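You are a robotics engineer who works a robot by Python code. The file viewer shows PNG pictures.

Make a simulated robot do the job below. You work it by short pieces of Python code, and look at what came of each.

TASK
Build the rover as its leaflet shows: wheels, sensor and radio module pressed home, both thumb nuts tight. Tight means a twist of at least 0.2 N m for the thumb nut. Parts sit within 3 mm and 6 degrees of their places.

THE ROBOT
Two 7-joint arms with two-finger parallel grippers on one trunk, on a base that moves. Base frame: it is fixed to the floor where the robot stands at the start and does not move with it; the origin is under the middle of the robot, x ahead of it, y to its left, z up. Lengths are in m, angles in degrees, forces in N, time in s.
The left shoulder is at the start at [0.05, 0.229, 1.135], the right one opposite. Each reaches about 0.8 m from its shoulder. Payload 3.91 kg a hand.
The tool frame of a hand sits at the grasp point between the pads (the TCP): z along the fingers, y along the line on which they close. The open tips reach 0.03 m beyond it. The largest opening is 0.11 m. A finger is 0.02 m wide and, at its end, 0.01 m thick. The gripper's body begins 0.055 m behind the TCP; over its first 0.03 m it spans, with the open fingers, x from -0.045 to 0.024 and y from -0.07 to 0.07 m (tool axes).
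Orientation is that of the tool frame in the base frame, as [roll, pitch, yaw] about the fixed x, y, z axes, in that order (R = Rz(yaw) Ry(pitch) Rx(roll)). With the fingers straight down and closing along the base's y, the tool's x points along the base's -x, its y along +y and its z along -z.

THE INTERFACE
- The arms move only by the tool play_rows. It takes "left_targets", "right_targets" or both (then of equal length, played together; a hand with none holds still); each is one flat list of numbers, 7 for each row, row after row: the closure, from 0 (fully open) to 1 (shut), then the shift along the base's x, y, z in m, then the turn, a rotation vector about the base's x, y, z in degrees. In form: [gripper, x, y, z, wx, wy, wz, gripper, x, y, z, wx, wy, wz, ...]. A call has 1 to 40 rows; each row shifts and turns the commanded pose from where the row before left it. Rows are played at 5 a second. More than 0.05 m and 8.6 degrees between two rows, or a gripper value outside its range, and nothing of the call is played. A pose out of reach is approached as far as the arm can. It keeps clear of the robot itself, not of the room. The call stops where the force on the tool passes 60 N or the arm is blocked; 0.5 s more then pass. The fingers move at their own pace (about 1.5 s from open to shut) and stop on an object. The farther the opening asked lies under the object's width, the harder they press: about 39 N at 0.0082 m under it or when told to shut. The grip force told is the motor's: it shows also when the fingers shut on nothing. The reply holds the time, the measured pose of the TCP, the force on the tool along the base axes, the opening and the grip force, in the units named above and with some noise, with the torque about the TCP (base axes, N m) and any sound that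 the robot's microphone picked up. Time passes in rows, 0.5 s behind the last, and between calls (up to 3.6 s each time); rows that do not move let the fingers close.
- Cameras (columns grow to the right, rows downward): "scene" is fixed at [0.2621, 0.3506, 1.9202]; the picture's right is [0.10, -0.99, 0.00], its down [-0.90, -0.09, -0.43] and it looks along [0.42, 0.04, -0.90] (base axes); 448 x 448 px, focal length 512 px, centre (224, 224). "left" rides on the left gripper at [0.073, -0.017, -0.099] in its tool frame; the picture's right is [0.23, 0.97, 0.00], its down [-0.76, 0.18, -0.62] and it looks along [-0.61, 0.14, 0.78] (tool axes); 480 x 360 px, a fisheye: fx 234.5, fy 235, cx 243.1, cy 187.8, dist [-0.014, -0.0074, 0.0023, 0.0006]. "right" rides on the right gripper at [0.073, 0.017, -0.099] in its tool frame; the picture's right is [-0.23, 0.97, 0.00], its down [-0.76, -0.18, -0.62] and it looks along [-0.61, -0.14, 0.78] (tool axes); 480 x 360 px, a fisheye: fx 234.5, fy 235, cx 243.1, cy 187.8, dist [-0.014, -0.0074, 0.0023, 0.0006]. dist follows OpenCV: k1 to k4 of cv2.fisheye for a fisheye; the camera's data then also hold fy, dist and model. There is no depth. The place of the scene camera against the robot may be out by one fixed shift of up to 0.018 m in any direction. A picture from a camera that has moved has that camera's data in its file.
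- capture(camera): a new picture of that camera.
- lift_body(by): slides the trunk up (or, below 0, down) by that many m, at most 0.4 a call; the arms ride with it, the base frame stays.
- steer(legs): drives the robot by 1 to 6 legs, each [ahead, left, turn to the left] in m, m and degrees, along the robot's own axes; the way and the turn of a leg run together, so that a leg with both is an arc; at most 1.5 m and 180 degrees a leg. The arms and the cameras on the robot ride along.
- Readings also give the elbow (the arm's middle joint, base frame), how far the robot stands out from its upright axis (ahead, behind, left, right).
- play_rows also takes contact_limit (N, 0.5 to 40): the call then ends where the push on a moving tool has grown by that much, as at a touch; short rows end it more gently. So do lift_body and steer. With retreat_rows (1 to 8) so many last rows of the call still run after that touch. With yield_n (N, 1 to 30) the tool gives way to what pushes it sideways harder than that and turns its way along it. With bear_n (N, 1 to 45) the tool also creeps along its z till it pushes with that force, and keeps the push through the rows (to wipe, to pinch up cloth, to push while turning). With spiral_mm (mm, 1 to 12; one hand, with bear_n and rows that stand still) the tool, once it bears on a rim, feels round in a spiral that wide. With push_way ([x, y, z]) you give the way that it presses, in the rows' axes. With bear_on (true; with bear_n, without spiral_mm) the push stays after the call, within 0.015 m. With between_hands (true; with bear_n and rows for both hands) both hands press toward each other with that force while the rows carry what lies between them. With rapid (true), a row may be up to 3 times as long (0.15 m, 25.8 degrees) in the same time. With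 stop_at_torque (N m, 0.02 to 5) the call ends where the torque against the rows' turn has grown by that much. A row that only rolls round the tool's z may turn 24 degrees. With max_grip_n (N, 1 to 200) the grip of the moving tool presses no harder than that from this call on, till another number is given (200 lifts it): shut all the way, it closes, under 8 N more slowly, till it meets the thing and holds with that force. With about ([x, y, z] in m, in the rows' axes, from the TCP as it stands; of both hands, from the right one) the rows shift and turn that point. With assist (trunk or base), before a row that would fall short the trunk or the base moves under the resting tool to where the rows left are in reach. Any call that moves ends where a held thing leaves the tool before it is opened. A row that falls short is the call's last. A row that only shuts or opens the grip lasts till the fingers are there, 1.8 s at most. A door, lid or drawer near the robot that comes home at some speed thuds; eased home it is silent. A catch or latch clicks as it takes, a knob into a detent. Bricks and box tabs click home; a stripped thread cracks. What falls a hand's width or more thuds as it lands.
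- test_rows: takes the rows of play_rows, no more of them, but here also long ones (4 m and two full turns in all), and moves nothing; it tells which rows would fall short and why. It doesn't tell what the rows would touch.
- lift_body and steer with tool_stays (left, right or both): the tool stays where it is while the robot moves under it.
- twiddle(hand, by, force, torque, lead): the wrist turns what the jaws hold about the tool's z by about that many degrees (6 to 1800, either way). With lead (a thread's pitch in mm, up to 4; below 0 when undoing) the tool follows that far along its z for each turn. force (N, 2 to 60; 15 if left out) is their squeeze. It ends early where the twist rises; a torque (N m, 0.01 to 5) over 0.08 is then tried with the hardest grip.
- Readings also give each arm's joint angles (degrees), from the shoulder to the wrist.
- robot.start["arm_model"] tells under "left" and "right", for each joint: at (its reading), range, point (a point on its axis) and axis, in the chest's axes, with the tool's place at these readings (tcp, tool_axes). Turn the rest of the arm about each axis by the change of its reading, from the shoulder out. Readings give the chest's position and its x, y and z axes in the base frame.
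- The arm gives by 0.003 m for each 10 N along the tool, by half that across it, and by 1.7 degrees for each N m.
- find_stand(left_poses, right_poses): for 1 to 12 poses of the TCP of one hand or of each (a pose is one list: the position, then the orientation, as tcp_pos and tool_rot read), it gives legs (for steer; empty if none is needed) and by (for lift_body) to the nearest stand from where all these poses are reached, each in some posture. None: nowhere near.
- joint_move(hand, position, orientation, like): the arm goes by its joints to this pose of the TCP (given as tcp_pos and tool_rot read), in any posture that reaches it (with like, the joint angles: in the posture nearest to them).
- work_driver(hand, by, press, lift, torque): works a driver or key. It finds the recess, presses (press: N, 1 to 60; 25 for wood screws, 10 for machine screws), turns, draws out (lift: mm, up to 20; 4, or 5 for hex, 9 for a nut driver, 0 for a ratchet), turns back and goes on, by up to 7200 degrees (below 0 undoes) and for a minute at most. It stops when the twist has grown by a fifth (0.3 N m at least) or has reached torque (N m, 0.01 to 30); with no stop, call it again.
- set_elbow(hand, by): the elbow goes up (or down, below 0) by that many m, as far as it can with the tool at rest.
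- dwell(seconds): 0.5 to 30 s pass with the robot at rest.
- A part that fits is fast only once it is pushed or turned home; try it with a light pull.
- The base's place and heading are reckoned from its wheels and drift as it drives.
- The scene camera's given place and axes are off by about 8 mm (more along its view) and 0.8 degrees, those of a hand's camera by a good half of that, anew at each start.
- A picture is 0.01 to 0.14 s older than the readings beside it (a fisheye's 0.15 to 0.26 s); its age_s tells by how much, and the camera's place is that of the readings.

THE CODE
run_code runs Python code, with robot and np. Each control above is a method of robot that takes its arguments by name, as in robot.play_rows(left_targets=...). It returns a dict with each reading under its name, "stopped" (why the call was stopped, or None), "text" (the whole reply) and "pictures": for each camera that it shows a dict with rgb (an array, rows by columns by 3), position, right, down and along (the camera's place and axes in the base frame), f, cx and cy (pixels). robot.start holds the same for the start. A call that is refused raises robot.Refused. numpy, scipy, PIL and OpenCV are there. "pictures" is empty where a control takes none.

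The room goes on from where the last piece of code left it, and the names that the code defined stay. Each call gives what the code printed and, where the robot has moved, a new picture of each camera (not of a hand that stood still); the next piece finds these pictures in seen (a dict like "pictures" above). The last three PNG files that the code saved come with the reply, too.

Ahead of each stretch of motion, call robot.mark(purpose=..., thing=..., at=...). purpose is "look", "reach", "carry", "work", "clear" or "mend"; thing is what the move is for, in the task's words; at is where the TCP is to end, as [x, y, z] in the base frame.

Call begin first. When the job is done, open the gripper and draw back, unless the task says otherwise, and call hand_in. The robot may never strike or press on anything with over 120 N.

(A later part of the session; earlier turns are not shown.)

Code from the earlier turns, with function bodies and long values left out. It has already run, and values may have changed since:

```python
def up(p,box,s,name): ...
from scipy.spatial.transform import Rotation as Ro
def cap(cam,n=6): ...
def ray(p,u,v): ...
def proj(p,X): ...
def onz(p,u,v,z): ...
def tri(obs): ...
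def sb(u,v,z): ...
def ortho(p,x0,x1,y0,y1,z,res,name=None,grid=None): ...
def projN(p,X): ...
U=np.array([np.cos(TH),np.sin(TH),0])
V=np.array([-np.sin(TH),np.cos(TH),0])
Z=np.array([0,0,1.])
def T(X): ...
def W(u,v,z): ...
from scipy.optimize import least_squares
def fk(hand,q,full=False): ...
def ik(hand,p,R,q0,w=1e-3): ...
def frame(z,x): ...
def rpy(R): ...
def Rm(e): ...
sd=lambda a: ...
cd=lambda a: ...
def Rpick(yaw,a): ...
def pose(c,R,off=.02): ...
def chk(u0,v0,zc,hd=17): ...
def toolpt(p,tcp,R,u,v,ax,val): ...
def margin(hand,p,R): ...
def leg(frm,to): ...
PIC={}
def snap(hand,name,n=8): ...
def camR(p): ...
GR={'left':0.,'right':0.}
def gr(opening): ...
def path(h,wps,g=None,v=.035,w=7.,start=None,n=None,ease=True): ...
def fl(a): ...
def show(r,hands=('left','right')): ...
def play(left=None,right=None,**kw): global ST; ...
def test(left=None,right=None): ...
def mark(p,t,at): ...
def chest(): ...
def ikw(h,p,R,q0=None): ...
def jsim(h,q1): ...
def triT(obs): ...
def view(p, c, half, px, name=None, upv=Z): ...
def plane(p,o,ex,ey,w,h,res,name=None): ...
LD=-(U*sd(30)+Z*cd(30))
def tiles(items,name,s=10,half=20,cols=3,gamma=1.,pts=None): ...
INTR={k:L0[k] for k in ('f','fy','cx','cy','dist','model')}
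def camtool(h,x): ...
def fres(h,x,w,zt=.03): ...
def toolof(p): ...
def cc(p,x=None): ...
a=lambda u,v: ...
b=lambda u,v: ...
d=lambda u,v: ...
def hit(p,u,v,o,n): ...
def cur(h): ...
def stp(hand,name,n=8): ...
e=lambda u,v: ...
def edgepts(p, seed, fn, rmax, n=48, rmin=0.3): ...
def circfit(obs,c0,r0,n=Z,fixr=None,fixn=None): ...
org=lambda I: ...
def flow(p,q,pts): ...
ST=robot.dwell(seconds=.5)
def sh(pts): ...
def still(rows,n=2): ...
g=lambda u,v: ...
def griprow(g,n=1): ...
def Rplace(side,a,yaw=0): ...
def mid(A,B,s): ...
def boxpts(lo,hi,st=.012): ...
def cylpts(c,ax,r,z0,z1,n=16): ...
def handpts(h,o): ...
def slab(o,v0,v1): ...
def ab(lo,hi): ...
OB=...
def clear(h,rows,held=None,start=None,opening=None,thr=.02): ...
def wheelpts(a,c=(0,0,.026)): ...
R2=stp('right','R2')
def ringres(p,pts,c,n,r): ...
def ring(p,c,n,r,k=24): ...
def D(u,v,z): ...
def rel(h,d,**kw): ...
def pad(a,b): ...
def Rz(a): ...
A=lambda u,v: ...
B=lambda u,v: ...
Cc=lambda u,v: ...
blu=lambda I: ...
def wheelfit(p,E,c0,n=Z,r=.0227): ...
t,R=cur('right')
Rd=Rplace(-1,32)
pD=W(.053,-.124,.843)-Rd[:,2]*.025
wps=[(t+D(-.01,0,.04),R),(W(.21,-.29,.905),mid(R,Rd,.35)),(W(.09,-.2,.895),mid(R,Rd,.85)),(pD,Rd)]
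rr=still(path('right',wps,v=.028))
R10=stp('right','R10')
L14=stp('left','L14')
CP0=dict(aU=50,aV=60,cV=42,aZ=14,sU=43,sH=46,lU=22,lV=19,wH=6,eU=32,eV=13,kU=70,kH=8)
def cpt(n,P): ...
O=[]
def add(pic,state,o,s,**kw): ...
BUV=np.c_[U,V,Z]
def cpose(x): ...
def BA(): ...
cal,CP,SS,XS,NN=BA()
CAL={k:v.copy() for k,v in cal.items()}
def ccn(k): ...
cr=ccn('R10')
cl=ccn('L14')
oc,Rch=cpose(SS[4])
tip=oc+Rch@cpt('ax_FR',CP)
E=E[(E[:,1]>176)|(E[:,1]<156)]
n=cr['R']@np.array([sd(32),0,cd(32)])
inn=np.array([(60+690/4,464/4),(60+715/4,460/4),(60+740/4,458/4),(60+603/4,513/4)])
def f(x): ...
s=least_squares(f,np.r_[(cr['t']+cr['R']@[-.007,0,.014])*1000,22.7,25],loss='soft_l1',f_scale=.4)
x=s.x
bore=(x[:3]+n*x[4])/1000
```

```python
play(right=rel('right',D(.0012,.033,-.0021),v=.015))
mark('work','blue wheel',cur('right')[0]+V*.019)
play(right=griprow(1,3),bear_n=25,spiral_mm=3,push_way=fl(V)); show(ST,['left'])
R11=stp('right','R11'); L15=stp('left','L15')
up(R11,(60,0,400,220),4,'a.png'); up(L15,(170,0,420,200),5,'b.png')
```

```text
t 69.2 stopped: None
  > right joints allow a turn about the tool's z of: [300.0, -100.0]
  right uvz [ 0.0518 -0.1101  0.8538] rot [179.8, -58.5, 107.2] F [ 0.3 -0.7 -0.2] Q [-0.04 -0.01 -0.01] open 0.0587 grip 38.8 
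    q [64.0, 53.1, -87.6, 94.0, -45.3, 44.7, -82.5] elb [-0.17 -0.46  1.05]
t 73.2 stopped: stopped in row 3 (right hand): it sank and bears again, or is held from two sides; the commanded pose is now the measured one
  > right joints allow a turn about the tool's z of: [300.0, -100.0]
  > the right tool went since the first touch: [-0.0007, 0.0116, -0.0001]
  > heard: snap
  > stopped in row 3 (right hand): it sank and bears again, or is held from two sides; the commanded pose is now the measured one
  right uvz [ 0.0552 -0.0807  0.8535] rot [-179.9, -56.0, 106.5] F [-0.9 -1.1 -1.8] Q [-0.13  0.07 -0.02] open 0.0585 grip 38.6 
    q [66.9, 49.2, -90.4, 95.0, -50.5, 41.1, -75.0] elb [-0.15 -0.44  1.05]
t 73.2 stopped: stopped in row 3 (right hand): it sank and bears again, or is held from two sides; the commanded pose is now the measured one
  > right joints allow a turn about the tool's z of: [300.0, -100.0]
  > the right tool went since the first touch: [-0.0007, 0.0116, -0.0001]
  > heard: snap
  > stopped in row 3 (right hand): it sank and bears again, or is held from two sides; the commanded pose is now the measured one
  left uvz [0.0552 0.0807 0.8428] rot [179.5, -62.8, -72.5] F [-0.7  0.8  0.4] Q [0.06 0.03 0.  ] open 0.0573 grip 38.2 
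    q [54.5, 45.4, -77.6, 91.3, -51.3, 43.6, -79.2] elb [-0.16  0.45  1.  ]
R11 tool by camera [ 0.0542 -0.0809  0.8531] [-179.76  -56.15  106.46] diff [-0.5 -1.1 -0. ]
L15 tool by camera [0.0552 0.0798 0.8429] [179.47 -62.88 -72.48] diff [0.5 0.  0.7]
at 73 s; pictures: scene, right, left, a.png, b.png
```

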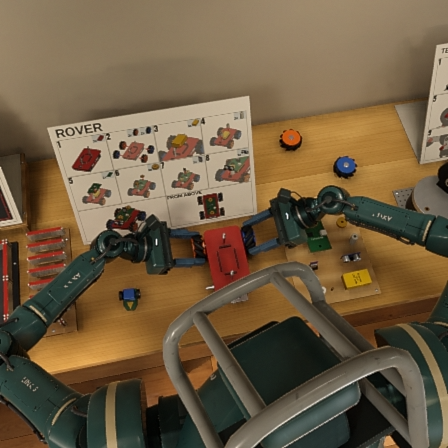

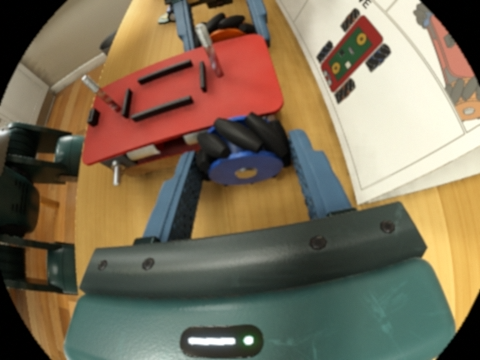

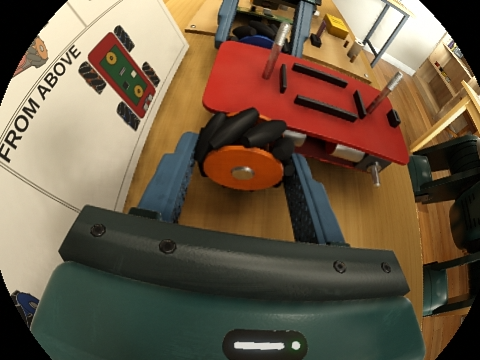

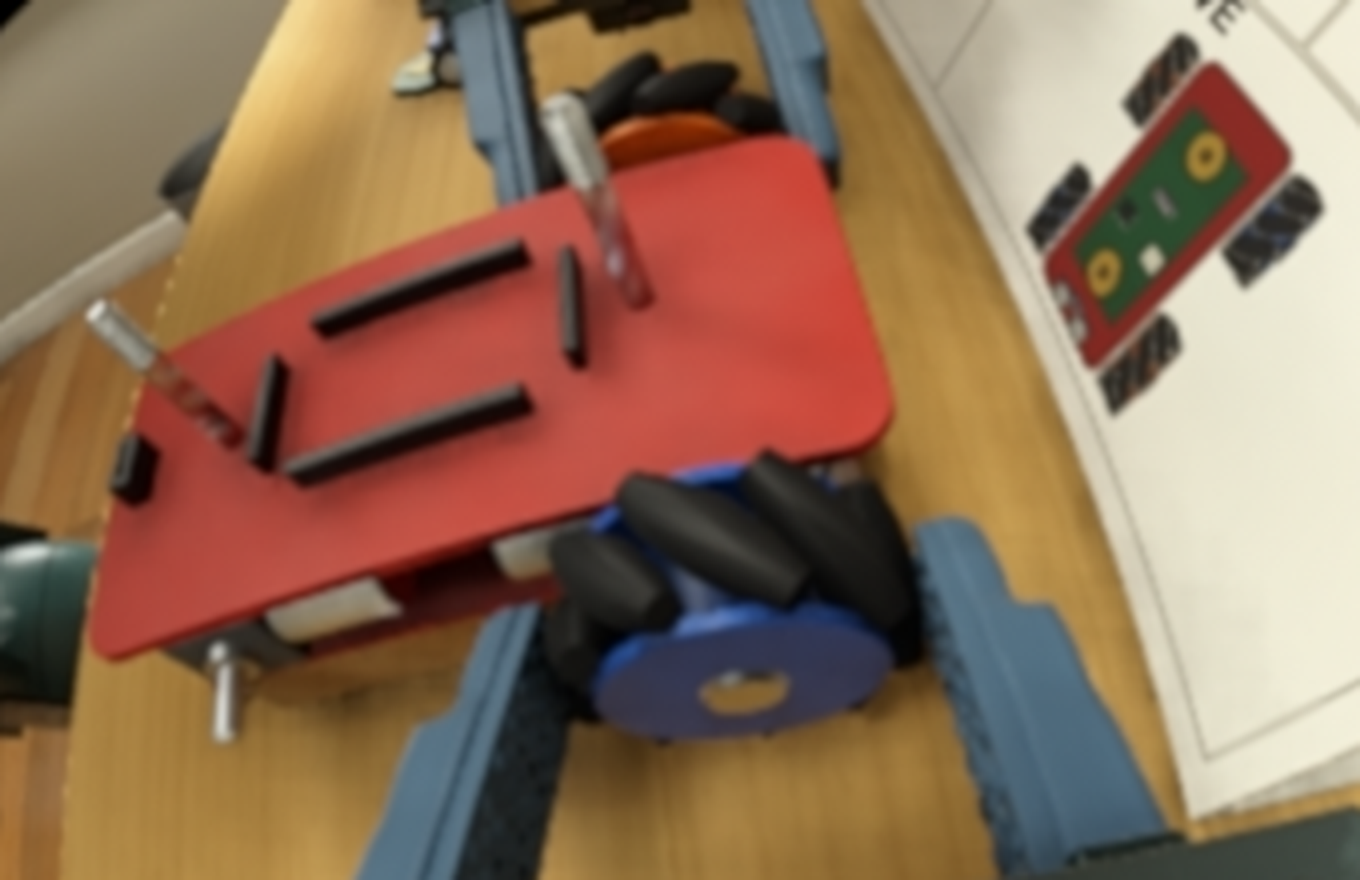

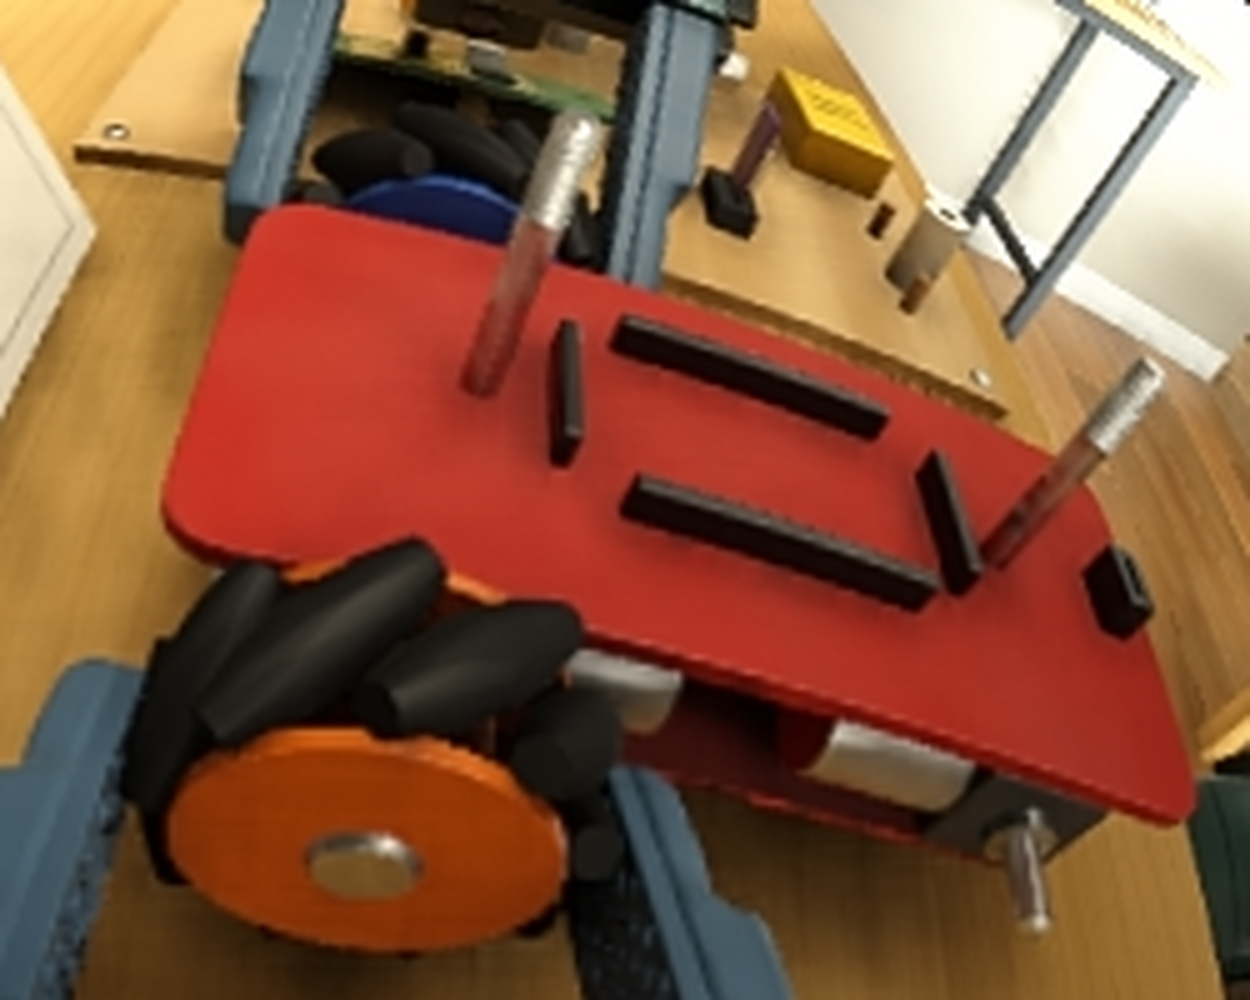

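```python
mark('work','blue wheel',cur('right')[0]-V*.013)
play(left=still(np.array([np.r_[1,D(-.002,-.009,0)/3,0,0,0]]*3)),right=still(np.array([np.r_[1,D(-.002,-.0155,0)/3,0,0,0]]*3)))
R12=stp('right','R12'); L16=stp('left','L16'); print(flow(R11,R12,[(202,77),(127,103),(95,117)]))
for u0,v0,hd in [(-.37,-.15,17),(-.37,-.17,17),(-.36,-.16,17),(-.37,-.14,13)]:
    c=W(u0,v0,1.133); Rc=Rz(hd); print(u0,v0,hd)
    for hand,p in [('left',pose(W(.211,-.345,.816),Rpick(-42,30))),('left',pose(W(-.047,.1,.84),Rplace(1,30))),('right',pose(W(.313,-.233,.816),Rpick(-5,42))),('right',pose(W(-.047,-.07,.84),Rplace(-1,42))),('right',pose(W(.046,-.011,.91),Rpick(0,0))),('right',pose(W(.046,-.011,.86),Rpick(0,0)))]:
        q,m,e=margin(hand,Rc.T@(np.array(p[:3])-c),Rc.T@Rm(p[3:])); print('  ',hand,T(p[:3]).round(2),q.round(),round(m),round(e,1))
print([T(hit(cc(R2),*x,W(.13,0,0),U)) for x in [(112/3,565/3),(20/3,665/3)]], T(np.r_[ST['robot x, y, heading'][:2],0]))
```

```text
t 74.3 stopped: None
  > left joints allow a turn about the tool's z of: [100.0, -310.0]
  > right joints allow a turn about the tool's z of: [300.0, -100.0]
  left uvz [0.0519 0.0682 0.8429] rot [179.4, -62.8, -72.6] F [-0.2 -5.3  0.2] Q [ 0.13  0.01 -0.03] open 0.0573 grip 39.4 
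    q [54.9, 44.2, -78.4, 92.1, -52.6, 42.0, -77.6] elb [-0.15  0.44  1.  ]
  right uvz [ 0.0512 -0.0939  0.8535] rot [-179.9, -56.5, 106.5] F [ 0.6  7.  -1.1] Q [-0.    0.03 -0.09] open 0.0585 grip 38.7 
    q [65.8, 51.3, -89.4, 95.6, -49.4, 42.1, -76.9] elb [-0.16 -0.45  1.05]
R12 tool by camera [ 0.0505 -0.0936  0.8535] [-179.66  -56.52  106.28] diff [ 0.1 -0.7  0.2]
L16 tool by camera [0.0533 0.0675 0.8428] [179.44 -62.87 -72.43] diff [ 0.3 -1.4  0.6]
[[ 0.2415  0.4134]
 [ 0.5155 -0.1547]
 [ 0.5343  0.0059]]
-0.37 -0.15 17
   left [ 0.2  -0.34  0.83] [  76.  -18.  -96.   38. -107.   50. -160.] 5 0.0
   left [-0.05  0.12  0.85] [   4.   81.  -33.  109.  -41.   57. -101.] 35 0.0
   right [ 0.3  -0.23  0.83] [  83.   12. -110.   63. -132.   51.  -99.] 32 0.0
   right [-0.05 -0.08  0.85] [  57.   31.  -86.  118. -116.   43.   -7.] 26 0.0
   right [ 0.05 -0.01  0.93] [ 91. -10. -94.  71. -87.  86. -99.] 13 0.0
   right [ 0.05 -0.01  0.88] [ 83. -10. -93.  70. -96.  86. -99.] 13 0.0
-0.37 -0.17 17
   left [ 0.2  -0.34  0.83] [  77.  -13.  -99.   45. -107.   49. -157.] 10 0.0
   left [-0.05  0.12  0.85] [  21.   85.  -53.  106.  -34.   57. -107.] 38 0.0
   right [ 0.3  -0.23  0.83] [  82.    9. -110.   60. -132.   52.  -99.] 32 0.0
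   right [-0.05 -0.08  0.85] [  58.   28.  -87.  116. -118.   43.   -4.] 28 0.0
   right [ 0.05 -0.01  0.93] [  90.  -14.  -93.   66.  -89.   88. -100.] 9 0.0
   right [ 0.05 -0.01  0.88] [  82.  -15.  -92.   65.  -97.   87. -100.] 8 0.0
-0.36 -0.16 17
   left [ 0.2  -0.34  0.83] [  76.  -14.  -96.   46. -110.   51. -155.] 9 0.0
   left [-0.05  0.12  0.85] [  12.   85.  -46.  109.  -35.   55. -107.] 35 0.0
   right [ 0.3  -0.23  0.83] [  83.   11. -111.   65. -133.   52.  -96.] 31 0.0
   right [-0.05 -0.08  0.85] [  57.   30.  -87.  119. -119.   43.   -3.] 25 0.0
   right [ 0.05 -0.01  0.93] [ 91. -12. -93.  71. -88.  87. -97.] 11 0.0
   right [ 0.05 -0.01  0.88] [ 82. -12. -93.  70. -97.  86. -98.] 11 0.0
-0.37 -0.14 13
   left [ 0.2  -0.34  0.83] [  77.  -13.  -97.   43. -109.   50. -154.] 10 0.0
   left [-0.05  0.12  0.85] [  15.   90.  -53.  112.  -29.   49. -111.] 32 0.0
   right [ 0.3  -0.23  0.83] [  81.    7. -108.   57. -131.   49. -104.] 30 0.0
   right [-0.05 -0.08  0.85] [  58.   29.  -86.  116. -112.   44.  -12.] 28 0.0
   right [ 0.05 -0.01  0.93] [  90.  -14.  -93.   69.  -89.   87. -102.] 9 0.0
   right [ 0.05 -0.01  0.88] [  82.  -14.  -92.   68.  -97.   87. -102.] 9 0.0
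[array([ 0.13  , -0.7813,  0.7785]), array([ 0.13  , -0.8544,  0.9352])] [-0.3986  0.0101  0.    ]
at 74 s; pictures: scene, right, left
```

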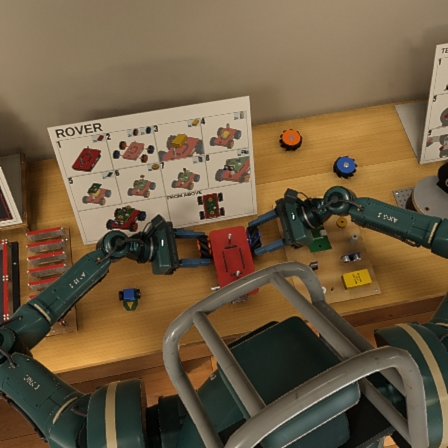

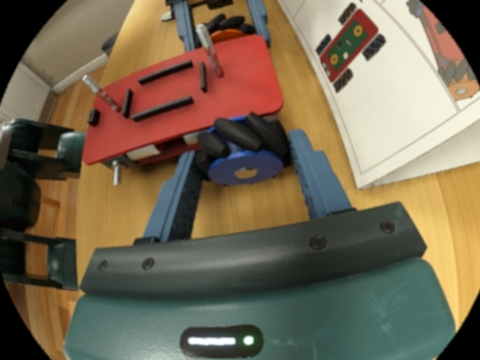

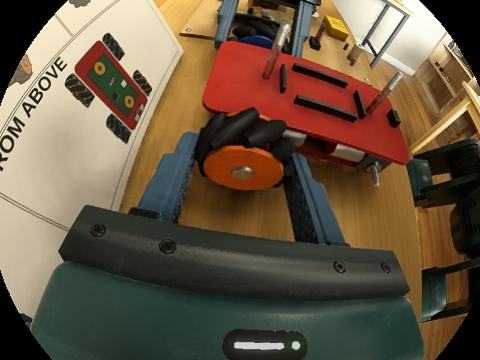

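```python
Re=Rpick(-36,30); tl,Rl=cur('left'); tr,Rr=cur('right'); Rh=Rpick(0,10)
rl=np.vstack([griprow(gr(.078)),path('left',[(tl-Rl[:,2]*.035+Z*.012,Rl),(W(.03,.12,.93),mid(Rl,Re,.35)),(W(.03,.05,.99),Re)],g=gr(.078),v=.025,w=8)])
rr=np.vstack([griprow(gr(.078)),path('right',[(tr-Rr[:,2]*.035+Z*.012,Rr),(W(.01,-.18,.93),mid(Rr,Rh,.35)),(W(-.09,-.26,.99),Rh)],g=gr(.078),v=.025,w=8)])
rl,rr=pad(rl,rr); test(left=rl,right=rr); clear('left',rl); clear('right',rr)
mark('clear','wheels',W(.03,.05,.99))
play(left=rl,right=rr)
```

```text
every row is in reach
23 rows {('table', 'finger'): (0.019, 0), ('chassis', 'finger'): (0.0052, 0)}
23 rows {('chassis', 'finger'): (0.0097, 0)}
t 80.0 stopped: None
  > left joints allow a turn about the tool's z of: [50.0, -320.0]
  > right joints allow a turn about the tool's z of: [290.0, -50.0]
  left uvz [0.0313 0.0516 0.9914] rot [-179.9, 29.8, 161.0] F [ 0.4  0.7 -0.5] Q [ 0.03 -0.04 -0.03] open 0.0781 grip 0.1 
    q [89.0, 35.7, -84.6, 121.7, -111.3, 75.5, -128.1] elb [-0.09  0.4   1.13]
  right uvz [-0.0869 -0.2636  0.9898] rot [-179.8, 10.4, -162.9] F [0.9 0.5 0.8] Q [-0.03  0.03 -0.02] open 0.0775 grip 0.0 
    q [95.2, 79.5, -84.5, 141.8, -90.2, 91.1, -117.7] elb [-0.27 -0.52  1.15]
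at 80 s; pictures: scene, right, left
```

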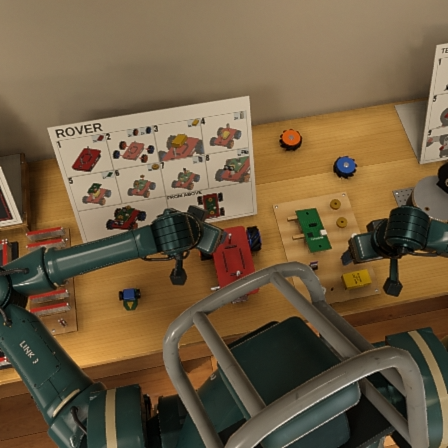

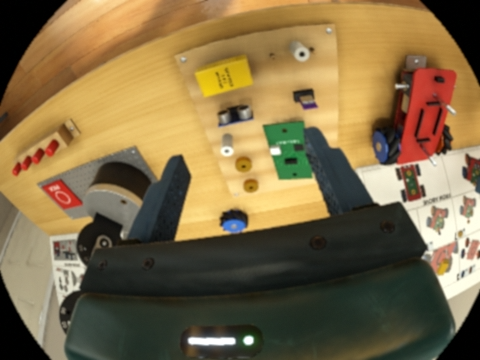

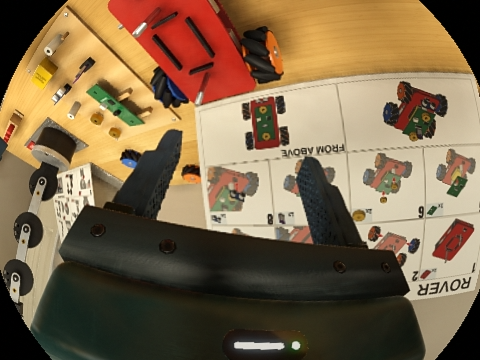

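```python
ST=robot.dwell(seconds=.5)
R13=stp('right','R13'); L17=stp('left','L17')
print(triT([(cc(L17),44,183),(cc(R13),103,241),(cc(R2),112/3,558/3)]),triT([(cc(L17),29,231),(cc(R2),25/3,660/3)]))
plane(L17,W(.129,.326,.802)-LD*.3,-V,LD,.43,.31,.0003,'a.png');
up(R13,(165,15,350,205),6,'b.png')
```

```text
R13 tool by camera [-0.0861 -0.2636  0.99  ] [-179.82   10.26 -163.01] diff [-0.8 -0.1 -0.1]
L17 tool by camera [0.0304 0.0519 0.9919] [-179.83   29.84  161.08] diff [ 0.4 -0.4 -0.7]
(array([ 0.0653, -0.5286,  0.9198]), [array([-0., -1.]), array([-0.3,  2.1]), array([ 0.3, -0.3])]) (array([ 0.0571, -0.5081,  1.0493]), [array([-0.7, -0.3]), array([0.6, 0.7])])
at 80 s; pictures: scene, a.png, b.png
```

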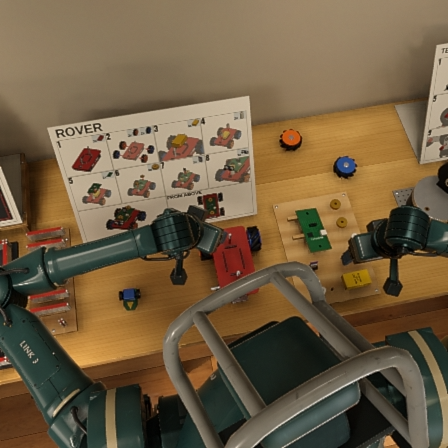

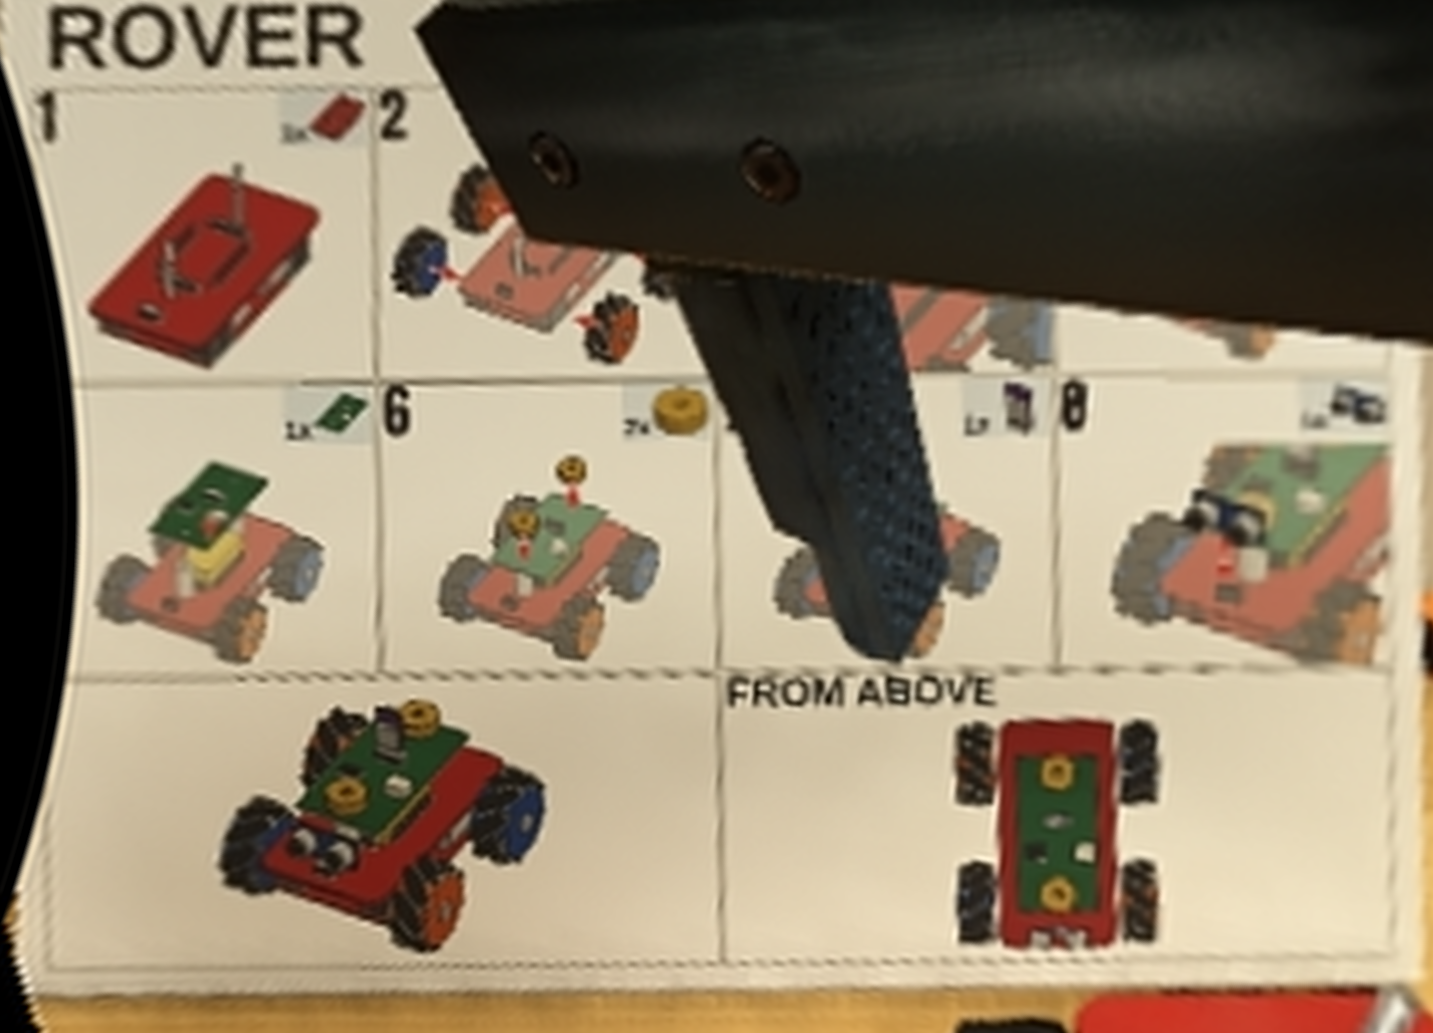

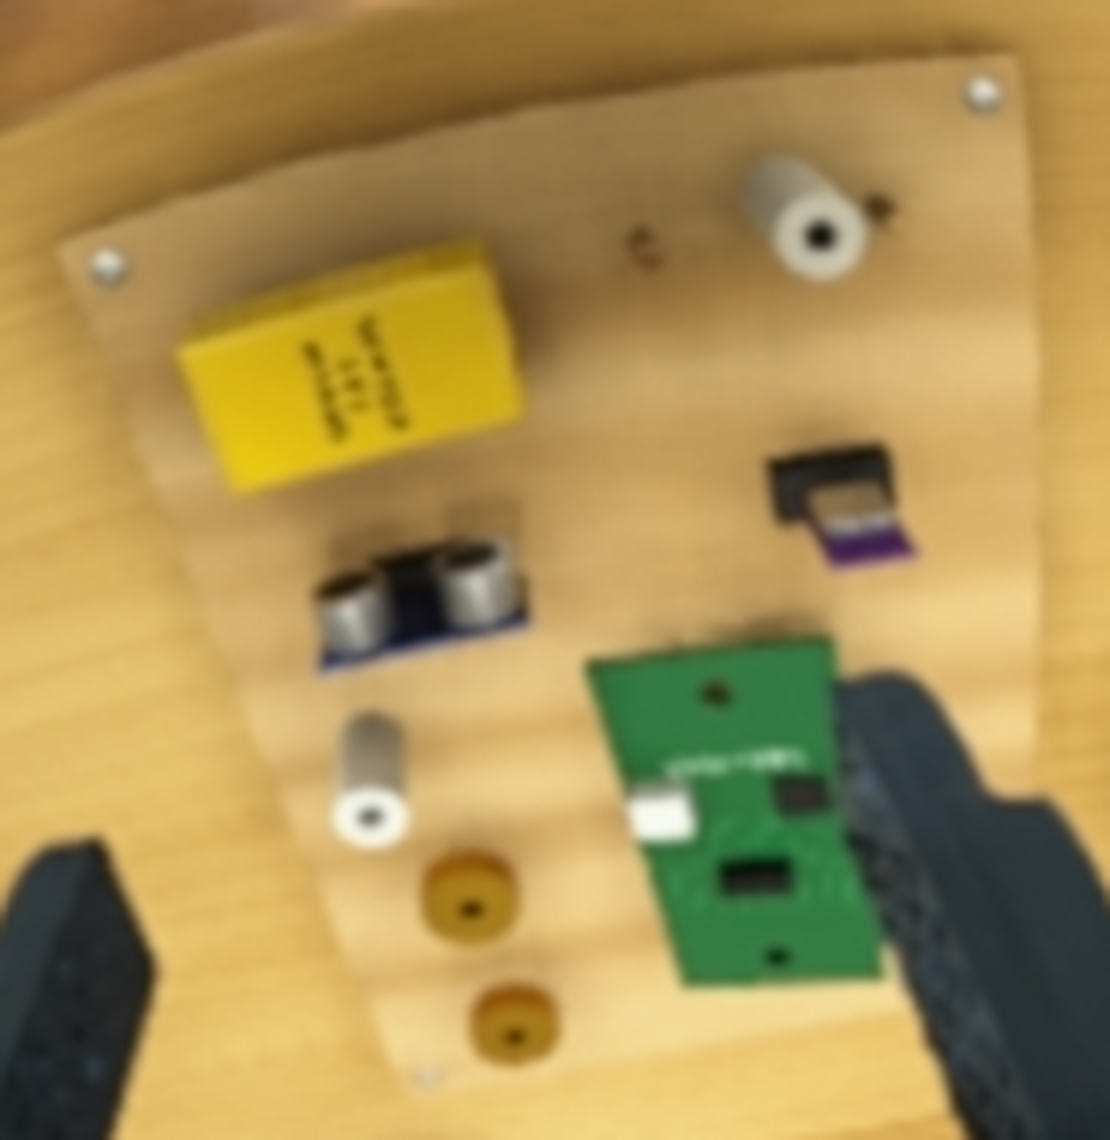

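```python
print([T(hit(cc(L17),*x,W(.06,0,0),U)) for x in [(44,183),(29,231),(42,230),(17,273),(30,272),(25,305),(35,303)]])
OB['teach']=ab([.05,-.6,.8],[.11,-.465,1.3]); OB['tbase']=ab([.01,-.6,.8],[.14,-.44,.885])
wc=W(.211,-.345,.816)
mark('reach','blue wheel',wc-Re[:,2]*.025)
g_=W(-.372,-.162,0); lg=leg(ST['robot x, y, heading'],[g_[0],g_[1],ST['robot x, y, heading'][2]]); print(lg)
ST=robot.steer(legs=[lg]); show(ST)
t,R=cur('left'); wps=[(W(.12,-.24,.955),Re),(wc-Re[:,2]*.095,Re)]
rl=still(path('left',wps,v=.028)); clear('left',rl); test(left=path('left',wps+[(wc-Re[:,2]*.02,Re)]))
```

```text
[array([ 0.06  , -0.4986,  0.9277]), array([ 0.06  , -0.5117,  1.0494]), array([ 0.06  , -0.3807,  1.0363]), array([ 0.06  , -0.5761,  1.1697]), array([ 0.06  , -0.4174,  1.1294]), array([ 0.06  , -0.4355,  1.2089]), array([ 0.06  , -0.3484,  1.1736])]
[0.026270831144353413, -0.17211710674762493, 0.0]
t 82.7 stopped: None
  left uvz [ 0.0545 -0.1151  0.9915] rot [-179.9, 29.8, 161.5] F [-0.8  1.   0.9] Q [0.   0.01 0.01] open 0.0781 grip 0.0 
    q [88.9, 35.8, -84.5, 121.6, -111.2, 75.5, -128.0] elb [-0.06  0.23  1.13]
  right uvz [-0.0605 -0.4309  0.9896] rot [-179.9, 10.4, -162.6] F [-0.6 -0.8  0.4] Q [-0.01  0.02 -0.01] open 0.0775 grip 0.2 
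    q [95.2, 79.5, -84.5, 141.8, -90.2, 91.1, -117.7] elb [-0.25 -0.69  1.14]
14 rows {}
every row is in reach
at 83 s; pictures: scene, right, left
```

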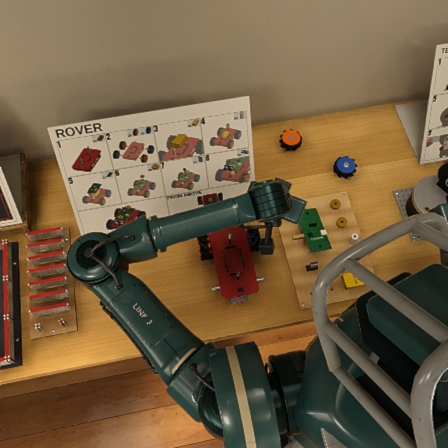

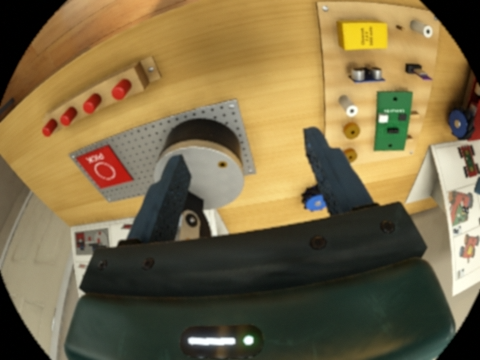

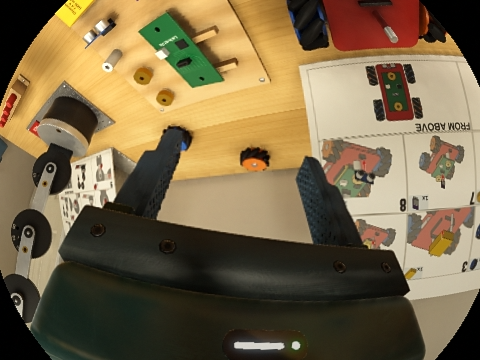

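```python
ST=robot.dwell(seconds=.5)
R14=stp('right','R14'); L18=stp('left','L18')
rl=still(path('left',wps,v=.028)); play(left=rl)
L19=stp('left','L19')
plane(L18,W(.129,.12,.802)-LD*.3,-V,LD,.23,.31,.00028,'a.png');
up(L19,(0,0,480,360),2.5,'b.png')
```

```text
R14 tool by camera [-0.059  -0.4308  0.9911] [-179.93   10.28 -162.48] diff [-1.1  0.4  0.4]
L18 tool by camera [ 0.0554 -0.1157  0.991 ] [-179.85   29.73  161.62] diff [0.2 0.3 0.8]
t 86.1 stopped: None
  > left joints allow a turn about the tool's z of: [30.0, -340.0]
  left uvz [ 0.1717 -0.3168  0.8993] rot [179.8, 29.9, 160.8] F [-0.2  0.5 -0.3] Q [ 0.01 -0.01 -0.01] open 0.0781 grip 0.0 
    q [81.1, -7.1, -91.0, 62.9, -116.4, 61.9, -140.8] elb [-0.03  0.02  1.09]
L19 tool by camera [ 0.1736 -0.3157  0.8995] [179.68  29.94 160.89] diff [-0.8  2.1  0.3]
at 86 s; pictures: scene, left, a.png, b.png
```

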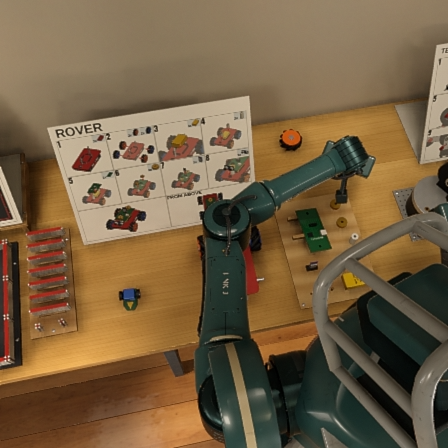

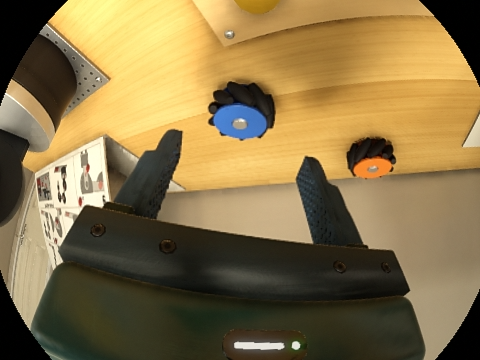

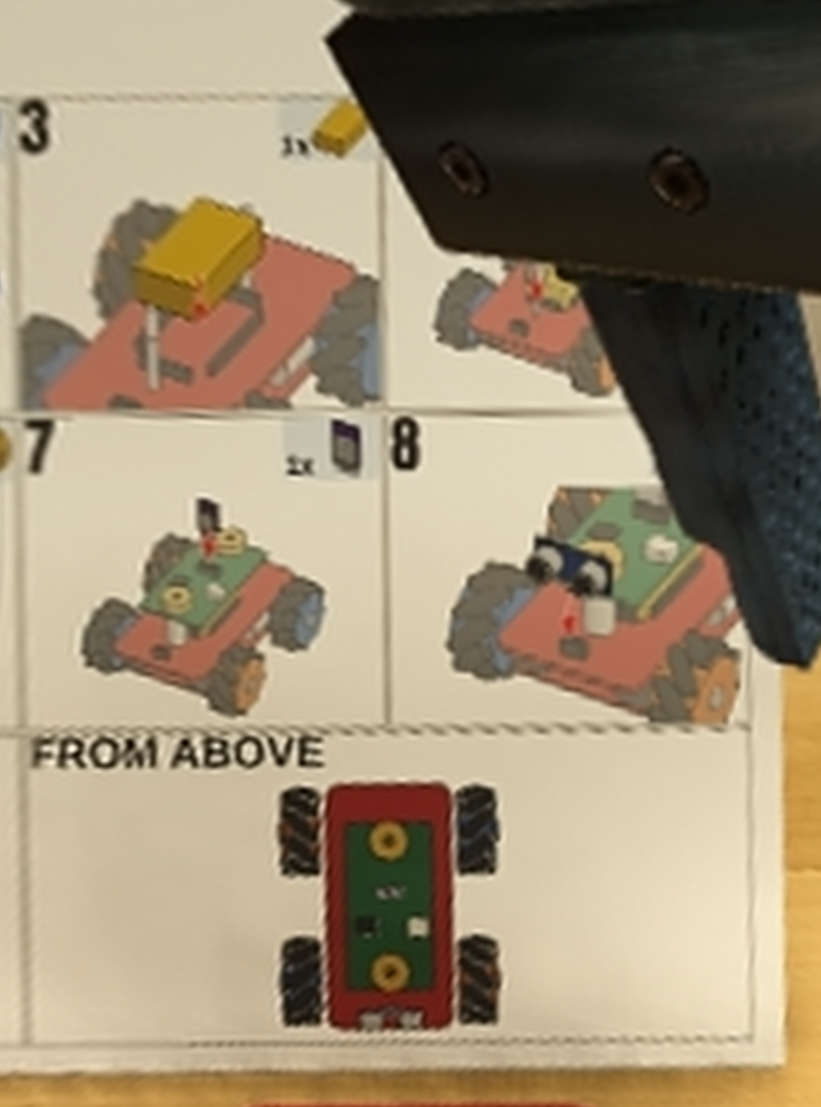

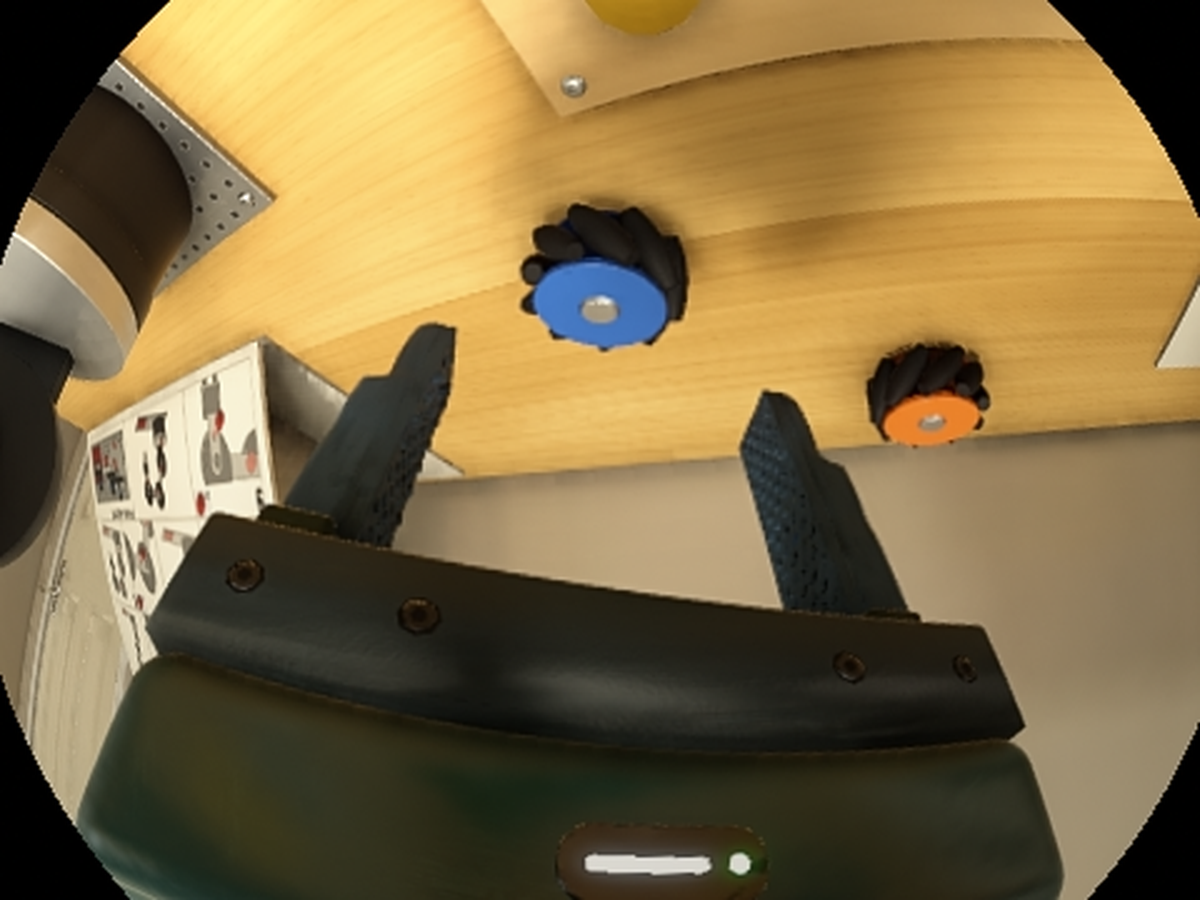

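```python
c19=cc(L19);c18=cc(L18);cR14=cc(R14);cR13=cc(R13)
def blob(p,u,v,r=4,dark=False,ch=2):
    I=p['rgb'].astype(float); sc=I[...,2]/(I[...,0]+30) if not dark else -I.sum(2)
    for it in range(3):
        x0,y0=int(u),int(v); yy,xx=np.mgrid[max(0,y0-r):y0+r+1,x0-r:x0+r+1]; s=sc[yy,xx]; m=np.hypot(xx+.5-u,yy+.5-v)
        bg=np.median(s[m>r-.7]); w=np.clip((s-bg)/(s[m<r].max()-bg),0.15,.6)-.15; w*=m<r; u=((xx+.5)*w).sum()/w.sum(); v=((yy+.5)*w).sum()/w.sum()
    return u,v
for n,p,uv,r_ in [('sFR',c19,(229.3,34.6),8),('sFL',c18,(262,79.5),5),('sFR',c18,(161,108),4),('sNR',cR14,(326,8),4),('sNR old',cR13,(182.8,59.3),6),('sNL old',cR13,(328.8,30.3),6),('sFR old',cR13,(236.2,194.3),4)]:
    b_=blob(p,*uv,r_); print(n,np.round(b_,1),T(onz(p,*b_,.806)))
E=edgepts(L19,(240,121),blu,33)
for r_ in (.0227,.0232): X,er=wheelfit(c19,E,onz(c19,240,121,.828),r=r_); print(T(X),er)
print([T(onz(c19,239.8,124.6,z)) for z in (.826,.829)],'orange',T(onz(c19,372.8,169.6,.829)))
```

```text
sFR [229.3  33.9] [ 0.1367 -0.3193  0.806 ]
sFL [261.9  79.6] [ 0.1357 -0.1486  0.806 ]
sFR [160.9 109.2] [ 0.1344 -0.3208  0.806 ]
sNR [324.7   8.3] [-0.115  -0.3202  0.806 ]
sNR old [183.   59.1] [-0.1133 -0.3221  0.806 ]
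sNL old [329.   30.6] [-0.1134 -0.1512  0.806 ]
sFR old [236.4 193.8] [ 0.1342 -0.3212  0.806 ]
[ 0.2078 -0.3433  0.8265] 0.4022325944802221
[ 0.2106 -0.345   0.8239] 0.39736234358290146
[array([ 0.2092, -0.3437,  0.826 ]), array([ 0.2058, -0.3417,  0.829 ])] orange [ 0.3094 -0.231   0.829 ]
at 86 s; pictures: none, as the robot has not moved
```

```python
wc=W(.2075,-.343,.8155); del OB['blue2']
rl=np.vstack([path('left',[(wc-Re[:,2]*.025,Re)],v=.016),griprow(1,3)]); clear('left',rl,opening=.078)
play(left=rl)
L20=stp('left','L20'); print(T(wc-Re[:,2]*.025))
t,R=cur('left'); Rf=Rplace(1,30); pF=W(-.047,.102,.845)-Rf[:,2]*.025
rl=still(path('left',[(t+D(-.012,.008,.04),R),(W(.1,-.23,.945),mid(R,Rf,.2)),(W(-.01,-.04,.975),mid(R,Rf,.55)),(W(-.045,.1,.92),mid(R,Rf,.88)),(pF,Rf)],v=.032))
Rh=Rpick(0,5); ph=W(.0075,-.012,.834)-Rh[:,2]*.03
rr=np.vstack([griprow(GR['right'],9),path('right',[(W(-.02,-.15,.985),Rh),(ph+Z*.09,Rh)],g=0,v=.035)])
rl,rr=pad(rl,still(rr)); test(left=rl,right=rr); clear('left',rl,wheelpts(30),opening=.06); clear('right',rr)
def handdist(rl,rr):
    tl,Rl=cur('left');tr,Rr=cur('right'); from scipy.spatial import cKDTree; o=[]
    for a_,b_ in zip(rl,rr):
        tl=tl+a_[1:4];Rl=Ro.from_rotvec(np.radians(a_[4:])).as_matrix()@Rl; tr=tr+b_[1:4];Rr=Ro.from_rotvec(np.radians(b_[4:])).as_matrix()@Rr
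        A_=np.vstack(list(handpts('left',max(.06,(1-a_[0])*.11)).values()))@Rl.T+tl; B_=np.vstack(list(handpts('right',max(.02,(1-b_[0])*.11)).values()))@Rr.T+tr
        o.append(cKDTree(A_).query(B_)[0].min())
    print('hand dist',np.round(o,3))
handdist(rl,rr)
```

```text
10 rows {('table', 'finger'): (0.0052, 9)}
t 89.0 stopped: None
  > left joints allow a turn about the tool's z of: [20.0, -270.0]
  left uvz [ 0.1983 -0.3372  0.8354] rot [-179.6, 30.0, 161.2] F [-0.3 -0.2 -0.9] Q [-0.03 -0.    0.  ] open 0.0582 grip 39.1 
    q [74.6, -16.5, -92.8, 42.0, -115.4, 53.0, -150.6] elb [-0.05 -0.04  1.06]
L20 tool by camera [ 0.1964 -0.3362  0.8362] [-179.52   30.05  161.35] diff [ 1.4 -0.3 -1.7]
[ 0.1974 -0.3357  0.8372]
every row is in reach
27 rows {('table', 'finger'): (0.0095, 0), ('table', 'held'): (0.0061, 0), ('studs', 'held'): (0.017, 16)}
27 rows {}
hand dist [0.12  0.117 0.123 0.13  0.13  0.138 0.148 0.161 0.178 0.174 0.168 0.155 0.144 0.133 0.122 0.113 0.105 0.098 0.091 0.081 0.069 0.056 0.058 0.072
 0.083 0.083 0.083]
at 89 s; pictures: scene, left
```

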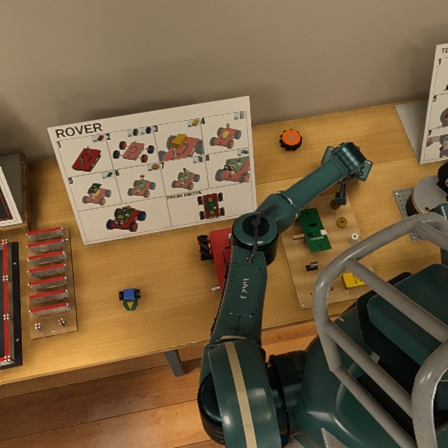

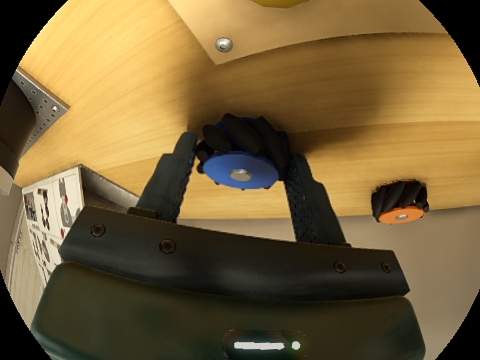

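```python
mark('carry','blue wheel',W(-.047,.047,.84)-Rf[:,2]*.025)
play(left=rl,right=rr)
R15=stp('right','R15'); L21=stp('left','L21')
up(R15,(140,0,420,200),4.5,'a.png'); up(L21,(80,0,380,220),4.5,'b.png')
```

```text
t 94.6 stopped: None
  > left joints allow a turn about the tool's z of: [60.0, -280.0]
  > right joints allow a turn about the tool's z of: [260.0, -80.0]
  left uvz [-0.0463  0.1219  0.858 ] rot [-179.4, -59.8, -73.8] F [ 0.3  0.6 -0.6] Q [-0.01  0.03  0.01] open 0.0582 grip 38.5 
    q [38.9, 84.2, -70.2, 106.0, -33.6, 56.9, -106.4] elb [-0.29  0.38  1.1 ]
  right uvz [ 0.0033 -0.0163  0.9523] rot [-180.0, 5.3, -162.9] F [-0.7 -0.9  0. ] Q [ 0.02 -0.02  0.04] open 0.1097 grip 0.1 
    q [91.6, -9.5, -90.5, 82.5, -93.6, 89.7, -87.7] elb [-0.02 -0.32  1.14]
R15 tool by camera [ 0.0043 -0.0154  0.9518] [ 179.99    5.27 -163.03] diff [-1.   0.9  0.6]
L21 tool by camera [-0.0462  0.1228  0.8584] [-179.18  -59.91  -73.93] diff [-0.1 -0.1 -1. ]
at 95 s; pictures: scene, right, left, a.png, b.png
```

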